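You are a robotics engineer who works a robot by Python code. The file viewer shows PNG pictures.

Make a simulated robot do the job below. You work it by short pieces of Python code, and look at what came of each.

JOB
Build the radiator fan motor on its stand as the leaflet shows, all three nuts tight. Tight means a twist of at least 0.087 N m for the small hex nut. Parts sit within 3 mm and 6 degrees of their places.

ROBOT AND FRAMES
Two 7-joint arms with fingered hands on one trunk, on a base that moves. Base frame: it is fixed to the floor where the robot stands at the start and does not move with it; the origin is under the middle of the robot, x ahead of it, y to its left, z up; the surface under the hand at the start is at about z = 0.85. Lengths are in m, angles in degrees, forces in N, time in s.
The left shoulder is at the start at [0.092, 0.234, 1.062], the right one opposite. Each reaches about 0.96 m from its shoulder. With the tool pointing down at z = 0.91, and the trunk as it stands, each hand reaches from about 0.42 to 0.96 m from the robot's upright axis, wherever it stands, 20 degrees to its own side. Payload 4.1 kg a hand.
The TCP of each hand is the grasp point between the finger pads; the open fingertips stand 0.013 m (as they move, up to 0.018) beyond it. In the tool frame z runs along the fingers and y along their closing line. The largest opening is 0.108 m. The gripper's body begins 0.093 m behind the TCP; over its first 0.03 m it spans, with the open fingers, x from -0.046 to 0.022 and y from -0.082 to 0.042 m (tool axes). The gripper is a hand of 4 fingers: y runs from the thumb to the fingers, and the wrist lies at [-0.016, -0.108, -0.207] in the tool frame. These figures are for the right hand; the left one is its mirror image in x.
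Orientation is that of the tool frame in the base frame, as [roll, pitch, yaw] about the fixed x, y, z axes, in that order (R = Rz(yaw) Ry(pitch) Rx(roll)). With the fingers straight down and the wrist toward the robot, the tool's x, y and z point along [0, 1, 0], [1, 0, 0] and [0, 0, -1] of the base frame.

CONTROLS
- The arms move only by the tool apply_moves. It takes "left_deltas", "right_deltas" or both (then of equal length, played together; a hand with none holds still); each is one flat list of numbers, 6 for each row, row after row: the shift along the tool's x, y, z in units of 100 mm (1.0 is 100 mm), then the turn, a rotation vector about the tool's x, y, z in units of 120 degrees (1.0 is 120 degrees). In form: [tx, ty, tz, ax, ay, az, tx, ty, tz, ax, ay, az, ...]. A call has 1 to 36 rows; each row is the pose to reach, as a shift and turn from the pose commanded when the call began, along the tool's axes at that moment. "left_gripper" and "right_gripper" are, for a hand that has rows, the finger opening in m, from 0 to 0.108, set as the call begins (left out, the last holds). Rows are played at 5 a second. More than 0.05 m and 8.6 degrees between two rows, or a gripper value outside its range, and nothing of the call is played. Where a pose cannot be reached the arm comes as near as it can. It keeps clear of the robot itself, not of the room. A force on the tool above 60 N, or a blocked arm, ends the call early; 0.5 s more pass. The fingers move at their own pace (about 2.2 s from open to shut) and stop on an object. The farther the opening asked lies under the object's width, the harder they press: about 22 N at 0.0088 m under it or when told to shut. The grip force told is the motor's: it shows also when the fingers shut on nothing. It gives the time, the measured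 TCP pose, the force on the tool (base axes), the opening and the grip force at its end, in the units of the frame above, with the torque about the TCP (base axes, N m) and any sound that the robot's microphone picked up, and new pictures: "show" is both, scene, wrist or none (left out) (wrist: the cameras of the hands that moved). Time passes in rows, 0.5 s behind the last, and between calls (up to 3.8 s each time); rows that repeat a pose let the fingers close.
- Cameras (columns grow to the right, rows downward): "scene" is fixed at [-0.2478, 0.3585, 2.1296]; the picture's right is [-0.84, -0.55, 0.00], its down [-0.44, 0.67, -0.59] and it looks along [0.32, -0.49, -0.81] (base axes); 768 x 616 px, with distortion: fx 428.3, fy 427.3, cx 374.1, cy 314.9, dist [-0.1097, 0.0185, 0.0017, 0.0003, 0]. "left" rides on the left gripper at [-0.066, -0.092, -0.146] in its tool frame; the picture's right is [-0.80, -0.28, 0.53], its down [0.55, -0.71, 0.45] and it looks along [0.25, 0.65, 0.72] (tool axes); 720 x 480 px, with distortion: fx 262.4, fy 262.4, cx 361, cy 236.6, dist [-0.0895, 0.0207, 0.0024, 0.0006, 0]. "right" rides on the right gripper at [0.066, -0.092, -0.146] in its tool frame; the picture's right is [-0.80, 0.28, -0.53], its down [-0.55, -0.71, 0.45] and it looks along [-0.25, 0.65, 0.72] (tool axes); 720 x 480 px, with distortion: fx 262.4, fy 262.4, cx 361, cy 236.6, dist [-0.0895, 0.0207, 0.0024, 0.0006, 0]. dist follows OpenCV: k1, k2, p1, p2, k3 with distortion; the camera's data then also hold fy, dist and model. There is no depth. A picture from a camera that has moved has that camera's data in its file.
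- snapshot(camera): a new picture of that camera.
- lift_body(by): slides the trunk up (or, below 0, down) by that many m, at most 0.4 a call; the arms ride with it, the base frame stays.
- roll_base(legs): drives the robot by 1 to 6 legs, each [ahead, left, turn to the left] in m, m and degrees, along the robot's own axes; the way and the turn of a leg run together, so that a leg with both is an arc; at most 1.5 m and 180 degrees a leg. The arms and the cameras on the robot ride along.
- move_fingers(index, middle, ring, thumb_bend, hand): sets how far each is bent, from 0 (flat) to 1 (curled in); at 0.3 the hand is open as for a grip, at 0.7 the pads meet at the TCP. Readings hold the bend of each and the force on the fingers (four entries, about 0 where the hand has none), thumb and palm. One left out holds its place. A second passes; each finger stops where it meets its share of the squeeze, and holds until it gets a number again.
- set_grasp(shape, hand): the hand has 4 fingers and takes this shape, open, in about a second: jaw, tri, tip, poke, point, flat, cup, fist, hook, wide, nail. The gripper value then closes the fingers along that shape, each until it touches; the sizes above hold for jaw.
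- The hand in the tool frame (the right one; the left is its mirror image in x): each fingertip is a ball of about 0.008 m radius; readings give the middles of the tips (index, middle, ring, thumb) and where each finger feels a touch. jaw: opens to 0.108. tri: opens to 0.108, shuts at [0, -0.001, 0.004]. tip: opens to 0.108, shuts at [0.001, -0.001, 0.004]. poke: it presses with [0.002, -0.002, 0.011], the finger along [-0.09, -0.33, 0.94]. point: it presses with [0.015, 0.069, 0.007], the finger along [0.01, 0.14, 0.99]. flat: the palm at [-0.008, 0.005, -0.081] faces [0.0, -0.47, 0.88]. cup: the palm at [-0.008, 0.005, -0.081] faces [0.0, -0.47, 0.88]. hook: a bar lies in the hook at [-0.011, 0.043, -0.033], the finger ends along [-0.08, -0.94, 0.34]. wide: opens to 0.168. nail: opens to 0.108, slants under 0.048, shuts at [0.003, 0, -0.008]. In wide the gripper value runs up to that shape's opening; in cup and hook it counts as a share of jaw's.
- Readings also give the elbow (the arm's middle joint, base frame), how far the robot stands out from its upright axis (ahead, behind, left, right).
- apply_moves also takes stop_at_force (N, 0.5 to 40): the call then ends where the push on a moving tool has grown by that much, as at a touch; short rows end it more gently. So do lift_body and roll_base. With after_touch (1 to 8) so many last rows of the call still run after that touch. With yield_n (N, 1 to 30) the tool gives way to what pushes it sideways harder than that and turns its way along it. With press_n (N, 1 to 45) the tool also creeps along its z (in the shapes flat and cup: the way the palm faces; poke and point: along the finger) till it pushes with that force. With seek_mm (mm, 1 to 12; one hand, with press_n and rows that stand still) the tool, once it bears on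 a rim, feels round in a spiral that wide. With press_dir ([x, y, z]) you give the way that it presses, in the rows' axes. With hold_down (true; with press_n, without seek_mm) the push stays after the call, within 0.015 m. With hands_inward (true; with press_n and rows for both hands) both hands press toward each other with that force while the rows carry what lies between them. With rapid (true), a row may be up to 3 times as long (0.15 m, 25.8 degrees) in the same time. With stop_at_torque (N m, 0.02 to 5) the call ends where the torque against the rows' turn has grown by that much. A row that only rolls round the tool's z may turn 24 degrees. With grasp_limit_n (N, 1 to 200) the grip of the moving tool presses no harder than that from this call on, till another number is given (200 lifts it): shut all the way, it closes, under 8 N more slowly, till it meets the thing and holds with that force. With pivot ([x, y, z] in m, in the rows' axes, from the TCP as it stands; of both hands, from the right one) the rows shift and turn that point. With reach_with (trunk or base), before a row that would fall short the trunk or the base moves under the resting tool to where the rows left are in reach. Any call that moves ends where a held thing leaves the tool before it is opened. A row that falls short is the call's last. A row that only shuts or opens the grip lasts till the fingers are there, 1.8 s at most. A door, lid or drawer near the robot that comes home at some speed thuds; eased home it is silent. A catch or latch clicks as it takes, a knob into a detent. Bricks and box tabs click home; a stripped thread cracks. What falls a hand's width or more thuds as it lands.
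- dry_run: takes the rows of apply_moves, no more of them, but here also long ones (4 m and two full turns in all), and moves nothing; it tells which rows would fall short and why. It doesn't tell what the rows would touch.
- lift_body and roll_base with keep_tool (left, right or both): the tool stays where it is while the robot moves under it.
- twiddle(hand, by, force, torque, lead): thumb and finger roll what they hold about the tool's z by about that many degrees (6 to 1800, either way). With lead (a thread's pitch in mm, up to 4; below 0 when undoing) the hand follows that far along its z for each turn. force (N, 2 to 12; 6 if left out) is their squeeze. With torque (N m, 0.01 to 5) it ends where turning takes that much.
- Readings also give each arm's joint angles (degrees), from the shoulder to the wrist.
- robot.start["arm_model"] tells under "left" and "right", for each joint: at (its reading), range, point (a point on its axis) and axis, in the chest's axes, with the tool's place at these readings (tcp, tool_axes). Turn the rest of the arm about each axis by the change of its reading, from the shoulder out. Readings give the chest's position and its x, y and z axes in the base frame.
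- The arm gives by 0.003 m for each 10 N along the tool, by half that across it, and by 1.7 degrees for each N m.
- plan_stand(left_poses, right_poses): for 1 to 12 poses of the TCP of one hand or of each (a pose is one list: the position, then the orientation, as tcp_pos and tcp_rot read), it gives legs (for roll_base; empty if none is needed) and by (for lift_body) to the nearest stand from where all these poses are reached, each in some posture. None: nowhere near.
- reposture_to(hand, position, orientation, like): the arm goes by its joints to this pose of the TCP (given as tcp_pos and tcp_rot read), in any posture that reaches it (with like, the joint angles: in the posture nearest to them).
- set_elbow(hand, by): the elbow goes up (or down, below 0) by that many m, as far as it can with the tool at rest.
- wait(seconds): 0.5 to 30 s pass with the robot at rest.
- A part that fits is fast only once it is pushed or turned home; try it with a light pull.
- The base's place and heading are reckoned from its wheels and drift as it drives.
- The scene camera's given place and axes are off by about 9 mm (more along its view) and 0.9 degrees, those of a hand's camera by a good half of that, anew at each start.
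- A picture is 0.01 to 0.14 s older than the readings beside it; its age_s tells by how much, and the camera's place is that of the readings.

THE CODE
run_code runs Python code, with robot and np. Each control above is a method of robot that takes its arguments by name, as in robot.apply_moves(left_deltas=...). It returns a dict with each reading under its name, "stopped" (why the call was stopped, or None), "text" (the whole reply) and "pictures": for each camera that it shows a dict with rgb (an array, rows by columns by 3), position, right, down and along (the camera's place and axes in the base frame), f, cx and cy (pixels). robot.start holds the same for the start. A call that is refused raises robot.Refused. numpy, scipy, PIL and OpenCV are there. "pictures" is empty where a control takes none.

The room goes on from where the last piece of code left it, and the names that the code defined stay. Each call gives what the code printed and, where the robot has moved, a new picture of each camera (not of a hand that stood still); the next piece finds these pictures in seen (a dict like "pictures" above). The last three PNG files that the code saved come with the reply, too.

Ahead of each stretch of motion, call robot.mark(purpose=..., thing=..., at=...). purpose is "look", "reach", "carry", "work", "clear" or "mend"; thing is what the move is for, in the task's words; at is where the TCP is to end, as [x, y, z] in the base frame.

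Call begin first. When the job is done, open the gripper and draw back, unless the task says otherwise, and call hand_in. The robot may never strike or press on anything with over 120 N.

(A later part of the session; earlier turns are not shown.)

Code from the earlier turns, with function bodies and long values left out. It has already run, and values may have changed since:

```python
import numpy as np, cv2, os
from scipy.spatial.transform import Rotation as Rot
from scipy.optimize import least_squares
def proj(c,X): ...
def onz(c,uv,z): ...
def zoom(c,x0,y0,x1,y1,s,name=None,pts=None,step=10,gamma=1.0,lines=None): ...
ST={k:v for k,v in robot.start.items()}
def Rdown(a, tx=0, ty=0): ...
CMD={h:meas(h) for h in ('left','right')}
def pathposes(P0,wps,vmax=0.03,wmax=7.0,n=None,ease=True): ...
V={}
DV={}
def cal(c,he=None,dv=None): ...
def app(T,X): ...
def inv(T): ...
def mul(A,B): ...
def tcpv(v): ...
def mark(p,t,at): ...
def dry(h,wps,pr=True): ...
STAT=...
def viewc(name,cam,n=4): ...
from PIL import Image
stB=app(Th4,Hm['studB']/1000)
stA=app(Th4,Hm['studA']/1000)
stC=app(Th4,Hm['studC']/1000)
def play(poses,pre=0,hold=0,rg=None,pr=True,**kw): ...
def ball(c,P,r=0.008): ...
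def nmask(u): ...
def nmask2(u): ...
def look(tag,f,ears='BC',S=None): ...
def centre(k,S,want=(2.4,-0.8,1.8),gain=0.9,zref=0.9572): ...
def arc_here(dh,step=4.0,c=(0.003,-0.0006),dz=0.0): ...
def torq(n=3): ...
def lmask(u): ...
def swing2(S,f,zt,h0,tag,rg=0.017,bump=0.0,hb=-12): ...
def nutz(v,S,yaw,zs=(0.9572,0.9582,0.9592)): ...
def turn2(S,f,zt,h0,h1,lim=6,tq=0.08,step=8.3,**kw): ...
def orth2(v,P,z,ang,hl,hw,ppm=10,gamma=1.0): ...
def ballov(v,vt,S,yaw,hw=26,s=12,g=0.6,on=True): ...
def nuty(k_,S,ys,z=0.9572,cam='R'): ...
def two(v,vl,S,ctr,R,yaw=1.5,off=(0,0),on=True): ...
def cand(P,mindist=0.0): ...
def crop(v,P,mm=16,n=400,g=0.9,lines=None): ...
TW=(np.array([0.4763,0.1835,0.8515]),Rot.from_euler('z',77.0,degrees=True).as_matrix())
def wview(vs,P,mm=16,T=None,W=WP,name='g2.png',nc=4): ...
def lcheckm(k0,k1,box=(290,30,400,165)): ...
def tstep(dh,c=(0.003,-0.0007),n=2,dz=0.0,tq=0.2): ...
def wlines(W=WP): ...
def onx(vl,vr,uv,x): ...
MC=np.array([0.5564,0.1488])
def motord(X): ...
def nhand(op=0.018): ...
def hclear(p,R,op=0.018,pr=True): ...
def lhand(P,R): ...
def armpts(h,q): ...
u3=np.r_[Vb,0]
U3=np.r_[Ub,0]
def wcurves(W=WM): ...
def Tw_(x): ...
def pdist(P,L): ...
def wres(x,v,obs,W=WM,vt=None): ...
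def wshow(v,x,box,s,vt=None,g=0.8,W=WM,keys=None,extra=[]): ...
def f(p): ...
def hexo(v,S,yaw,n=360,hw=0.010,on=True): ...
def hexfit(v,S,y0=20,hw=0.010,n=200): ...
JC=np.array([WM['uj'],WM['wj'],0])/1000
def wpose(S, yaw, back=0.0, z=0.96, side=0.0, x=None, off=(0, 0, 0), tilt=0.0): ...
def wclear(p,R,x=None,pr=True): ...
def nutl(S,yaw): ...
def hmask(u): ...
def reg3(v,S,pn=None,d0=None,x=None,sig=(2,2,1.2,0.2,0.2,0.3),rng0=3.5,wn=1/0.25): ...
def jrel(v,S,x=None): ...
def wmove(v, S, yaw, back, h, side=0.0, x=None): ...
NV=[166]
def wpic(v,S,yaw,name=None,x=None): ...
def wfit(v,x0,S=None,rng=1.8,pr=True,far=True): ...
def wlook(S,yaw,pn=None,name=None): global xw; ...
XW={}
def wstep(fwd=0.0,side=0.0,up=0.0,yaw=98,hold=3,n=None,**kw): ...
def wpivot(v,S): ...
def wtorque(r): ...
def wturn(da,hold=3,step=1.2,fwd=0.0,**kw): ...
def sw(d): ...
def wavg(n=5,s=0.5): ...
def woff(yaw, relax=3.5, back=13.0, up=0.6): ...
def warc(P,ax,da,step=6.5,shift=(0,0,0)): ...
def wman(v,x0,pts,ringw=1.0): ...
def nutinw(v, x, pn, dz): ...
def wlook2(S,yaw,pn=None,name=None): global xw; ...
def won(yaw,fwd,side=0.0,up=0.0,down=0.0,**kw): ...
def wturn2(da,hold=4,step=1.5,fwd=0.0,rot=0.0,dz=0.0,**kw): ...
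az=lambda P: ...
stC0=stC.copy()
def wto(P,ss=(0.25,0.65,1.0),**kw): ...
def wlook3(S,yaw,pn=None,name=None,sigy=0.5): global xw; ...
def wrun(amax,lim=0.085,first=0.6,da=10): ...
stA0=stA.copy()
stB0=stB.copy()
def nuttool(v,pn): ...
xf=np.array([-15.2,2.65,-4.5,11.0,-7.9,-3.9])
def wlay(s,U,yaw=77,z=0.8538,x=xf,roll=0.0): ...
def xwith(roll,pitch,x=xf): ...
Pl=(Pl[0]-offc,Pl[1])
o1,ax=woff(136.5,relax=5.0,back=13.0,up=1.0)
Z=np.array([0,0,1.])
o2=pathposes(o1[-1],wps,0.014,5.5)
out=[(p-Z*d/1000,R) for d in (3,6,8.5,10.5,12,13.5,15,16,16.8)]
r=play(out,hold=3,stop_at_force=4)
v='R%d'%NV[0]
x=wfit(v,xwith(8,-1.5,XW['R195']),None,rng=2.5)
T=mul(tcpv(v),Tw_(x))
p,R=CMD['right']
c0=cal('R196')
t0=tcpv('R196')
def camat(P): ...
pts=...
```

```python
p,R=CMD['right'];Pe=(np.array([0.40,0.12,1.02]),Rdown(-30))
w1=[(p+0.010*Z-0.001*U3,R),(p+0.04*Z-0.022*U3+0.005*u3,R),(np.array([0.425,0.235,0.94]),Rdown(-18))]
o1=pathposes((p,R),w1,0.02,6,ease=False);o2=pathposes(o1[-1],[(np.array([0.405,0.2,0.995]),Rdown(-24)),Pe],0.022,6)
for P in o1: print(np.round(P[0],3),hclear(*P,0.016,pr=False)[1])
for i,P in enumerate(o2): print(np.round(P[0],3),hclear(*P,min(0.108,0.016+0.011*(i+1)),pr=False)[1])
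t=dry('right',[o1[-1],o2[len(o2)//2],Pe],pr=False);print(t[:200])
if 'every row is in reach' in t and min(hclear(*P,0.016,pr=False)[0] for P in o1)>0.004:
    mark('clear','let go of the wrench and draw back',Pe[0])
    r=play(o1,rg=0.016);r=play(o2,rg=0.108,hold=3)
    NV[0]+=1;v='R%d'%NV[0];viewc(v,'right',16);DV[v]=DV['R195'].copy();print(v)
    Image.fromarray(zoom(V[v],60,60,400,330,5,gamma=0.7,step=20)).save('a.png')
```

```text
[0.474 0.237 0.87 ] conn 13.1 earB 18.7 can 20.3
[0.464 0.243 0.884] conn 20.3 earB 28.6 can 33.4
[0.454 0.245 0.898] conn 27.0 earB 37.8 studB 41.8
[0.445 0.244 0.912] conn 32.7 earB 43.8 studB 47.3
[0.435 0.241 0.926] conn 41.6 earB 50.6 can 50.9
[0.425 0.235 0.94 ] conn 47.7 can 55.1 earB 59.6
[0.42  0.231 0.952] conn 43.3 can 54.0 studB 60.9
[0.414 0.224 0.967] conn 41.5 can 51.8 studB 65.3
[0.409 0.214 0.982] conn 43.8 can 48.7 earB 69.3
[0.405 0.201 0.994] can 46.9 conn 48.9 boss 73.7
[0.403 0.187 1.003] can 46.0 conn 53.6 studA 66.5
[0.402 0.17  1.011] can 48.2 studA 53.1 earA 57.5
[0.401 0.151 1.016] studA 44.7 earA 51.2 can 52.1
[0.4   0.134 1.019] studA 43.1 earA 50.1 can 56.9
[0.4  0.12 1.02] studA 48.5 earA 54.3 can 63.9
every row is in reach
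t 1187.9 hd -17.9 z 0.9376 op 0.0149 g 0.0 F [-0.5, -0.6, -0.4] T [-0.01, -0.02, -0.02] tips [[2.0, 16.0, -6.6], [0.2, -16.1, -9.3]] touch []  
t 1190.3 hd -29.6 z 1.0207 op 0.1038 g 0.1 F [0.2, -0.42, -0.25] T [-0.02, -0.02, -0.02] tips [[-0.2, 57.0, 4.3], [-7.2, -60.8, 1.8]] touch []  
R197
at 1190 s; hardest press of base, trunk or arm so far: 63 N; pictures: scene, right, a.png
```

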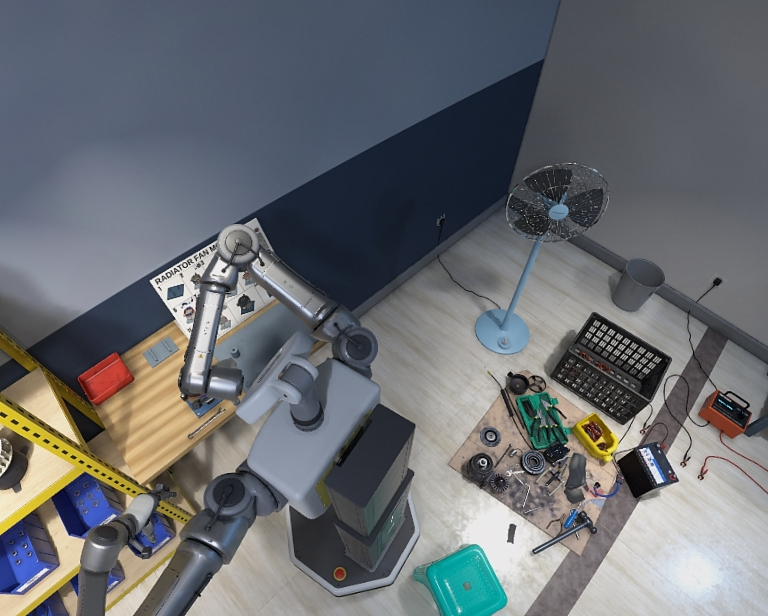

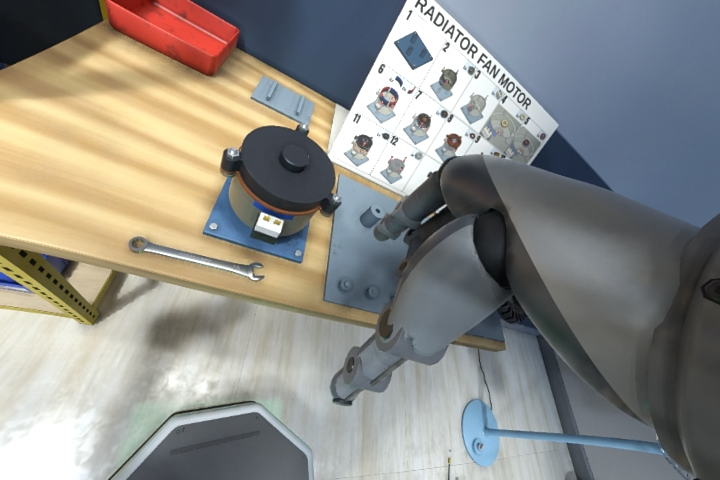

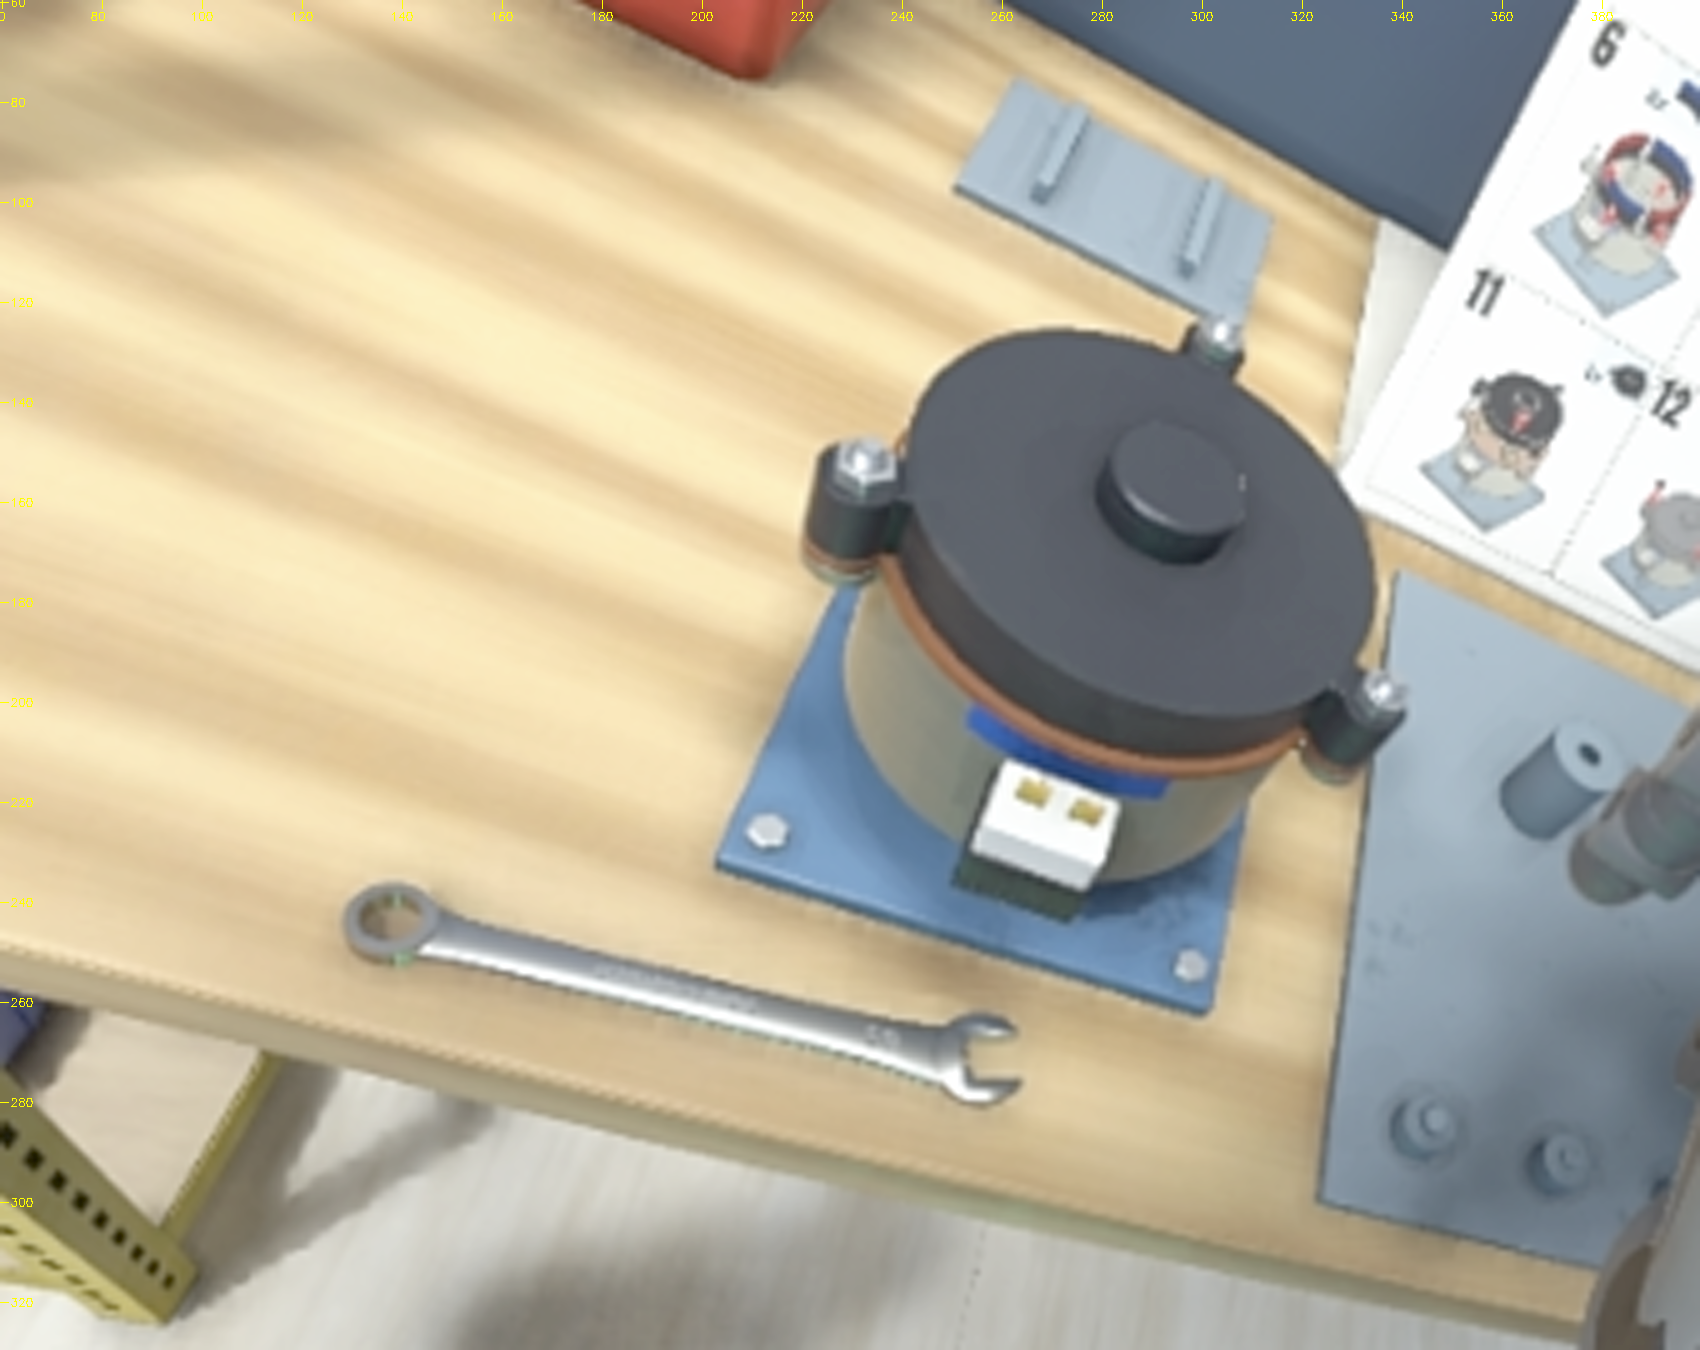

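```python
v='R197';d0=np.array([1.0,0.3,-0.8,0.2,-0.8,-0.05])
obs={'scrFL':(213.4,225.7),'scrFR':(297.9,252.6)}
def f(p):
    c=cal(V[v],None,p);return np.r_[np.concatenate([(np.array(proj(c,STAT[k])).ravel()-u)/0.3 for k,u in obs.items()]),(p-d0)/[1.5,1.5,1.0,0.3,0.4,0.3]]
s=least_squares(f,d0);DV[v]=s.x;c=cal(v);print(np.round(s.x,2),np.round(s.fun[:4]*0.3,2))
cen=np.mean([STAT[k][:2] for k in ('scrFL','scrFR','scrBL','scrBR')],axis=0);print('stand centre',np.round(cen,4),'MC',MC)
Pn={k:np.array(onz(c,np.array(u),z)).ravel() for k,u,z in (('A',(336.2,197.8),0.9635),('B',(232.7,152.0),0.9635),('C',(303.8,126.3),0.9635),('boss',(294.6,155.5),0.9677),('ring',(137.9,243.5),0.8575),('jaw',(257.2,271.3),0.8545))}
for k,S in (('A',stA0),('B',stB0),('C',stC0)): print(k,np.round((Pn[k][:2]-S[:2])*1000,1),'az %.1f was %.1f'%(az(Pn[k]),az(S)))
print('boss',np.round((Pn['boss'][:2]-MC)*1000,1))
r0=app(TW,np.array([0.0598,0,0]));j0=app(TW,JC);print('wrench ring moved %.1f jaw moved %.1f az %.1f'%(np.linalg.norm(Pn['ring'][:2]-r0[:2])*1000,np.linalg.norm(Pn['jaw'][:2]-j0[:2])*1000,np.degrees(np.arctan2(*(Pn['ring']-Pn['jaw'])[1::-1]))))
a=robot.start['pictures']['scene']['rgb'];b=np.mean([robot.snapshot(camera='scene')['pictures']['scene']['rgb'].astype(float) for i in range(4)],0).astype(np.uint8)
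Image.fromarray(np.hstack([a,b])).save('b.png')
Image.fromarray(np.hstack([np.array(Image.fromarray(i[200:616,0:330]).resize((990,1248),Image.BICUBIC)) for i in (a,b)])).save('c.png')
Image.fromarray(np.hstack([zoom(V[v],210,135,260,185,12,gamma=0.6,step=10),zoom(V[v],305,180,355,230,12,gamma=0.6,step=10),zoom(V[v],240,195,290,245,12,gamma=0.6,step=10)])).save('a.png')
```

```text
[-1.07  2.15 -0.68  0.32 -0.39  0.27] [-0.27  0.05  0.23  0.02]
stand centre [0.5564 0.1489] MC [0.5564 0.1488]
A [-3.1  1.6] az -130.5 was -127.3
B [-0.   0.1] az 102.7 was 102.7
C [-1.3 -1.3] az -13.7 was -12.3
boss [0.4 0.2]
wrench ring moved 37.2 jaw moved 35.9 az 80.6
at 1190 s; hardest press of base, trunk or arm so far: 63 N; pictures: b.png, c.png, a.png
```

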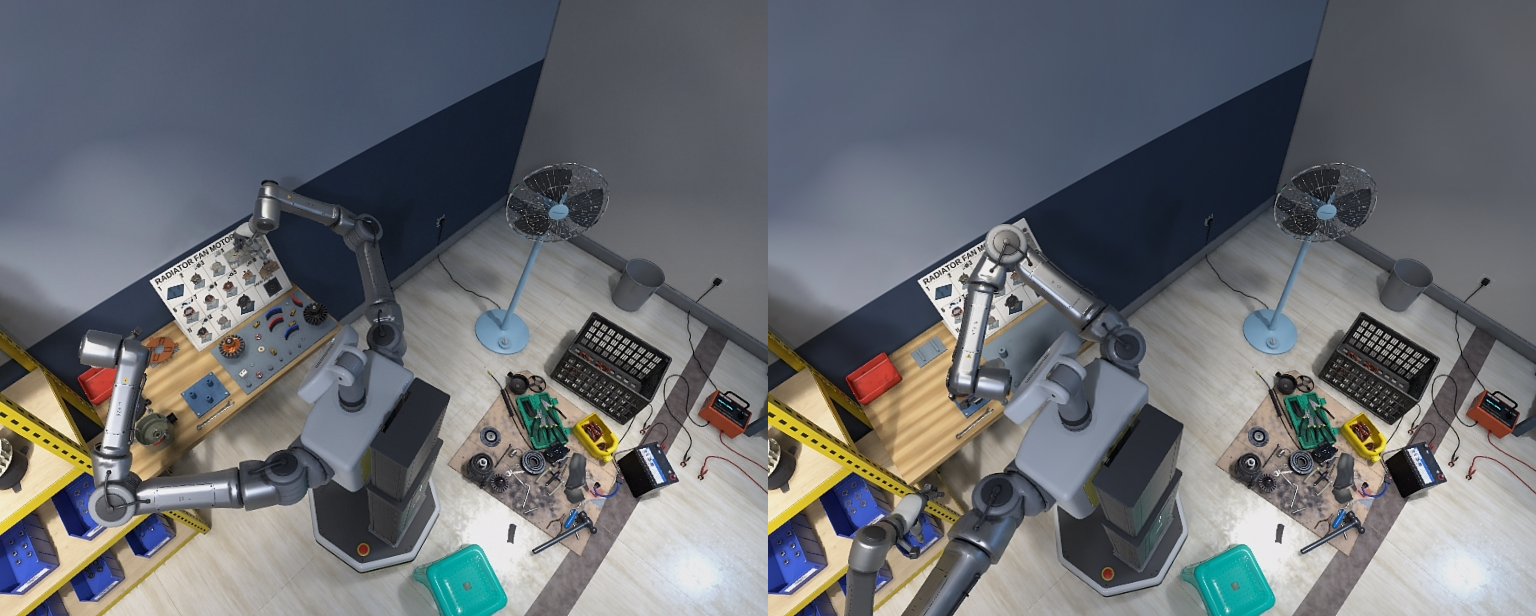

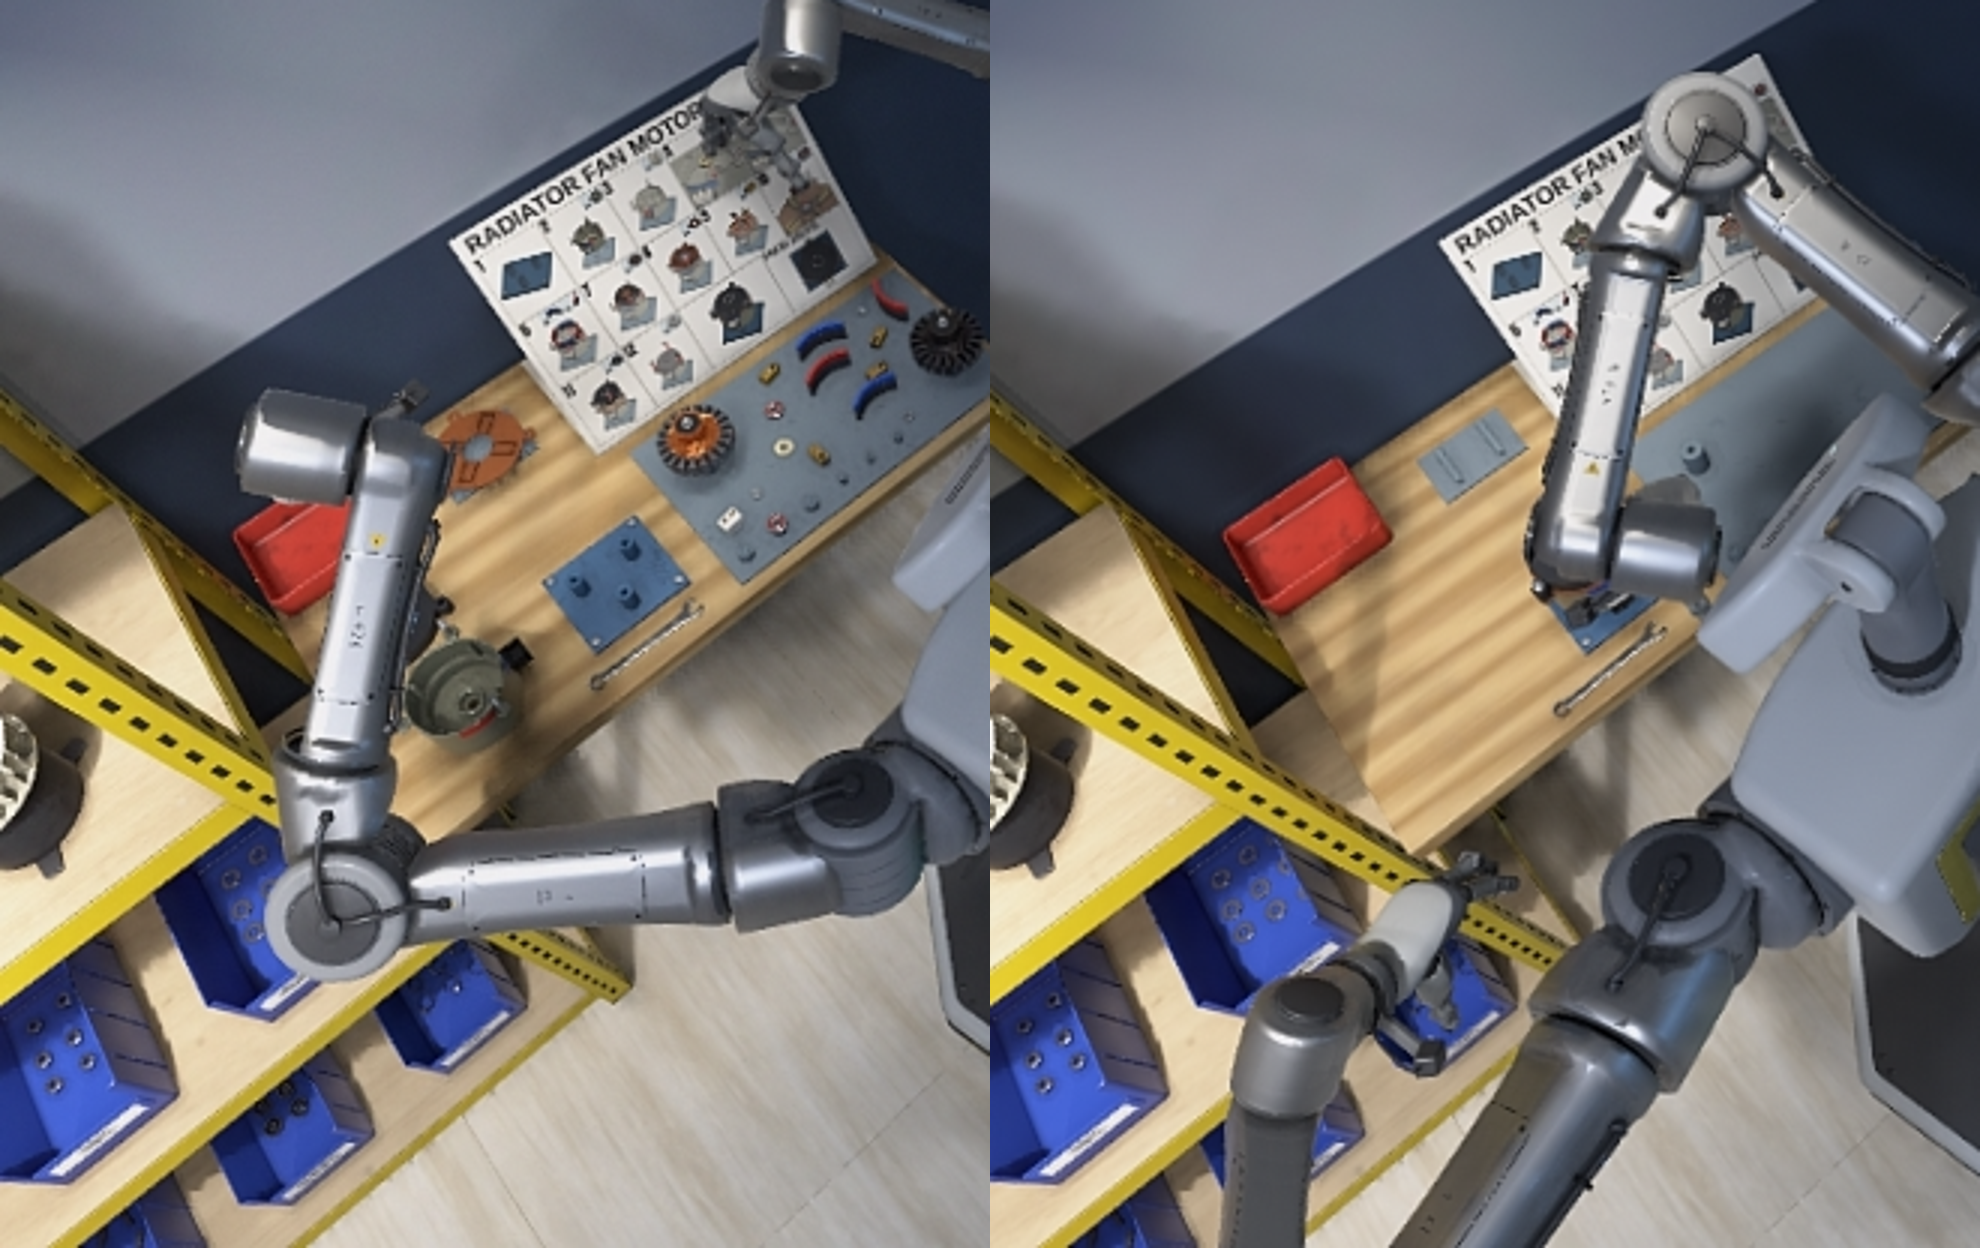

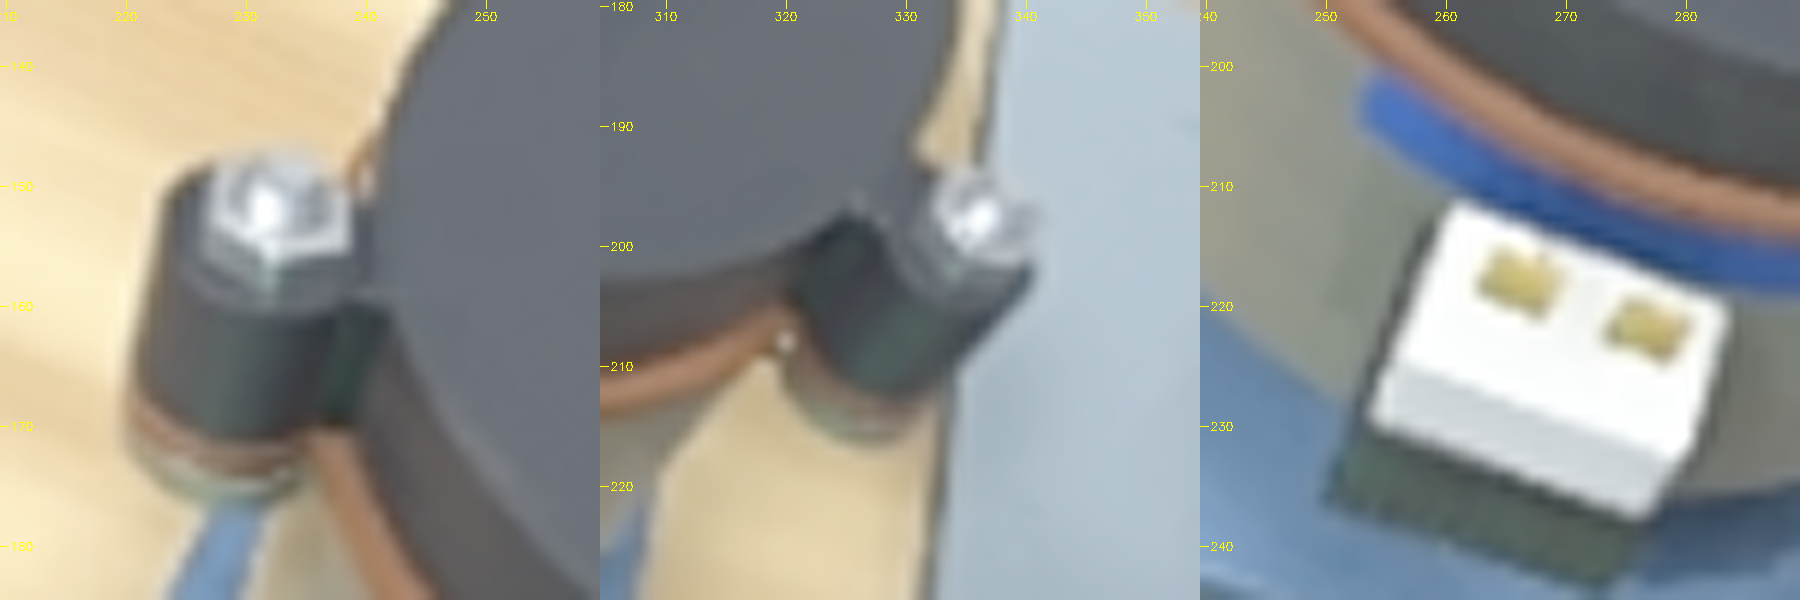

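```python
cs=robot.start['pictures']['scene']
def sback(u,z):
    K=np.array([[428.3,0,374.1],[0,427.3,314.9],[0,0,1]]);n=cv2.undistortPoints(np.array([[u]],float),K,np.array([-0.1097,0.0185,0.0017,0.0003,0]))[0,0]
    d=n[0]*np.array(cs['right'])+n[1]*np.array(cs['down'])+np.array(cs['along']);p=np.array(cs['position']);return p+d*(z-p[2])/d[2]
for k,u0,u1 in (('ring',(199.3,427.3),(191.0,436.7)),('jaw',(230.7,403.0),(221.3,411.3))): print(k,round(np.linalg.norm(sback(u0,0.855)-sback(u1,0.855))*1000,1))
Pp=sback((272,287),0.90);print(Pp)
best=[]
for k,w in V.items():
    try:
        c=cal(k) if k in DV else w
        u=np.array(proj(c,Pp)).ravel();d=Pp-np.array(c['position'])
        if d@np.array(c['along'])>0.05 and 60<u[0]<660 and 50<u[1]<430 and abs(np.degrees(np.arccos(d@np.array(c['along'])/np.linalg.norm(d))))<50:
            uu=u if k[0]=='R' else np.array([720-u[0],u[1]])
            if hmask(np.array([uu]))[0]: best.append((np.linalg.norm(d),k,u))
    except Exception as e: pass
best.sort(key=lambda a:a[0]);print([(round(a,2),k,np.round(u)) for a,k,u in best[:8]])
Image.fromarray(np.hstack([zoom(V[k],int(max(u[0]-80,0)),int(max(u[1]-80,0)),int(max(u[0]-80,0))+160,int(max(u[1]-80,0))+160,4,gamma=0.9,step=40) for a,k,u in (best[0],best[2],best[4])])).save('a.png')
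```

```text
ring 37.3
jaw 39.0
[ 0.6393 -0.2916  0.9   ]
[(np.float64(0.19), 'R141', array([383., 170.])), (np.float64(0.19), 'R142', array([383., 170.])), (np.float64(0.2), 'R140', array([367., 184.])), (np.float64(0.21), 'R143', array([361., 193.])), (np.float64(0.25), 'R28', array([378., 213.])), (np.float64(0.26), 'R30', array([370., 218.])), (np.float64(0.28), 'R97', array([494., 323.])), (np.float64(0.29), 'R98', array([482., 320.]))]
at 1190 s; hardest press of base, trunk or arm so far: 63 N; pictures: a.png
```

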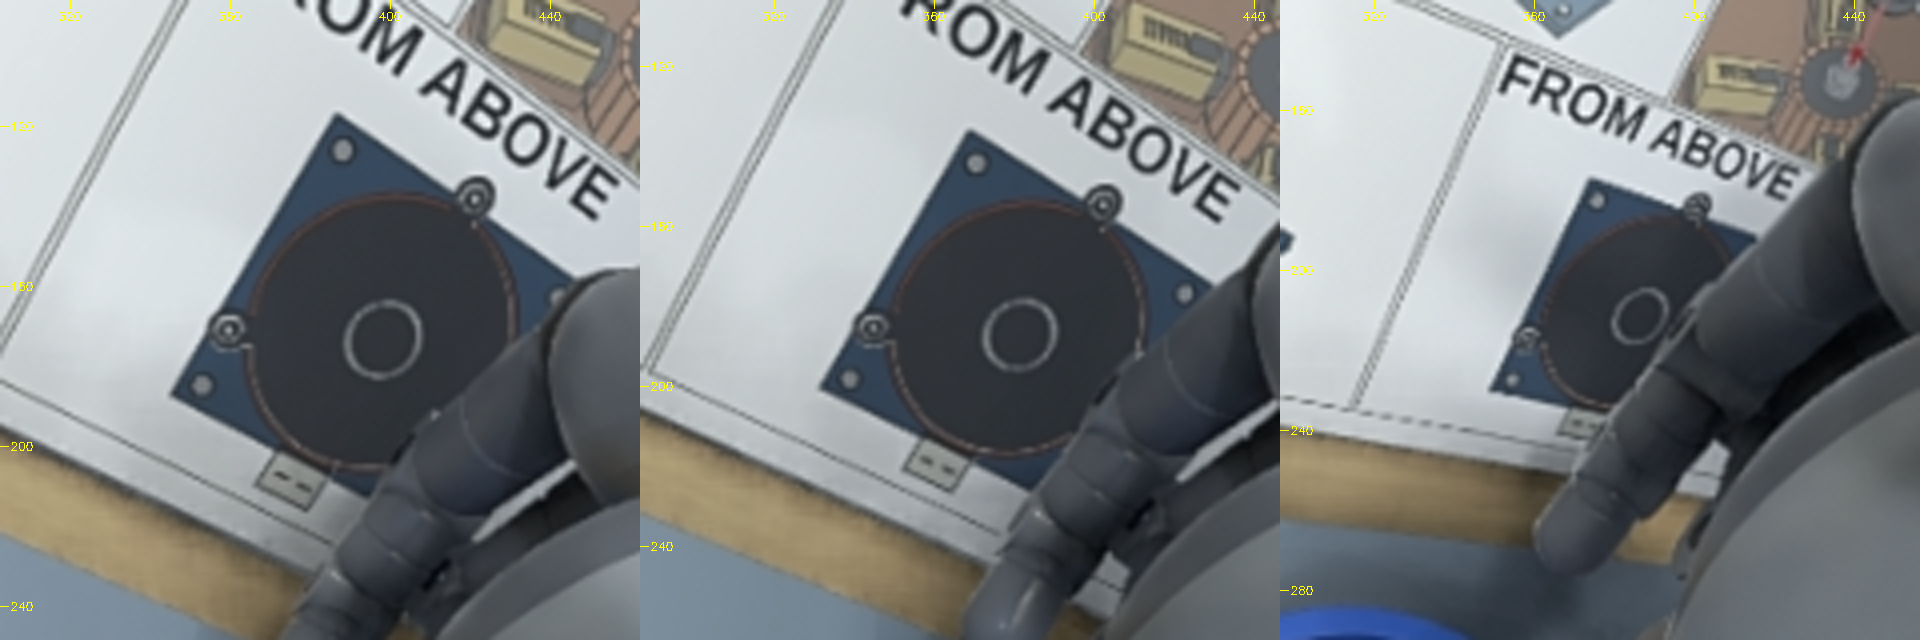

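Request:
hand_in()

```text
Handed in.
```

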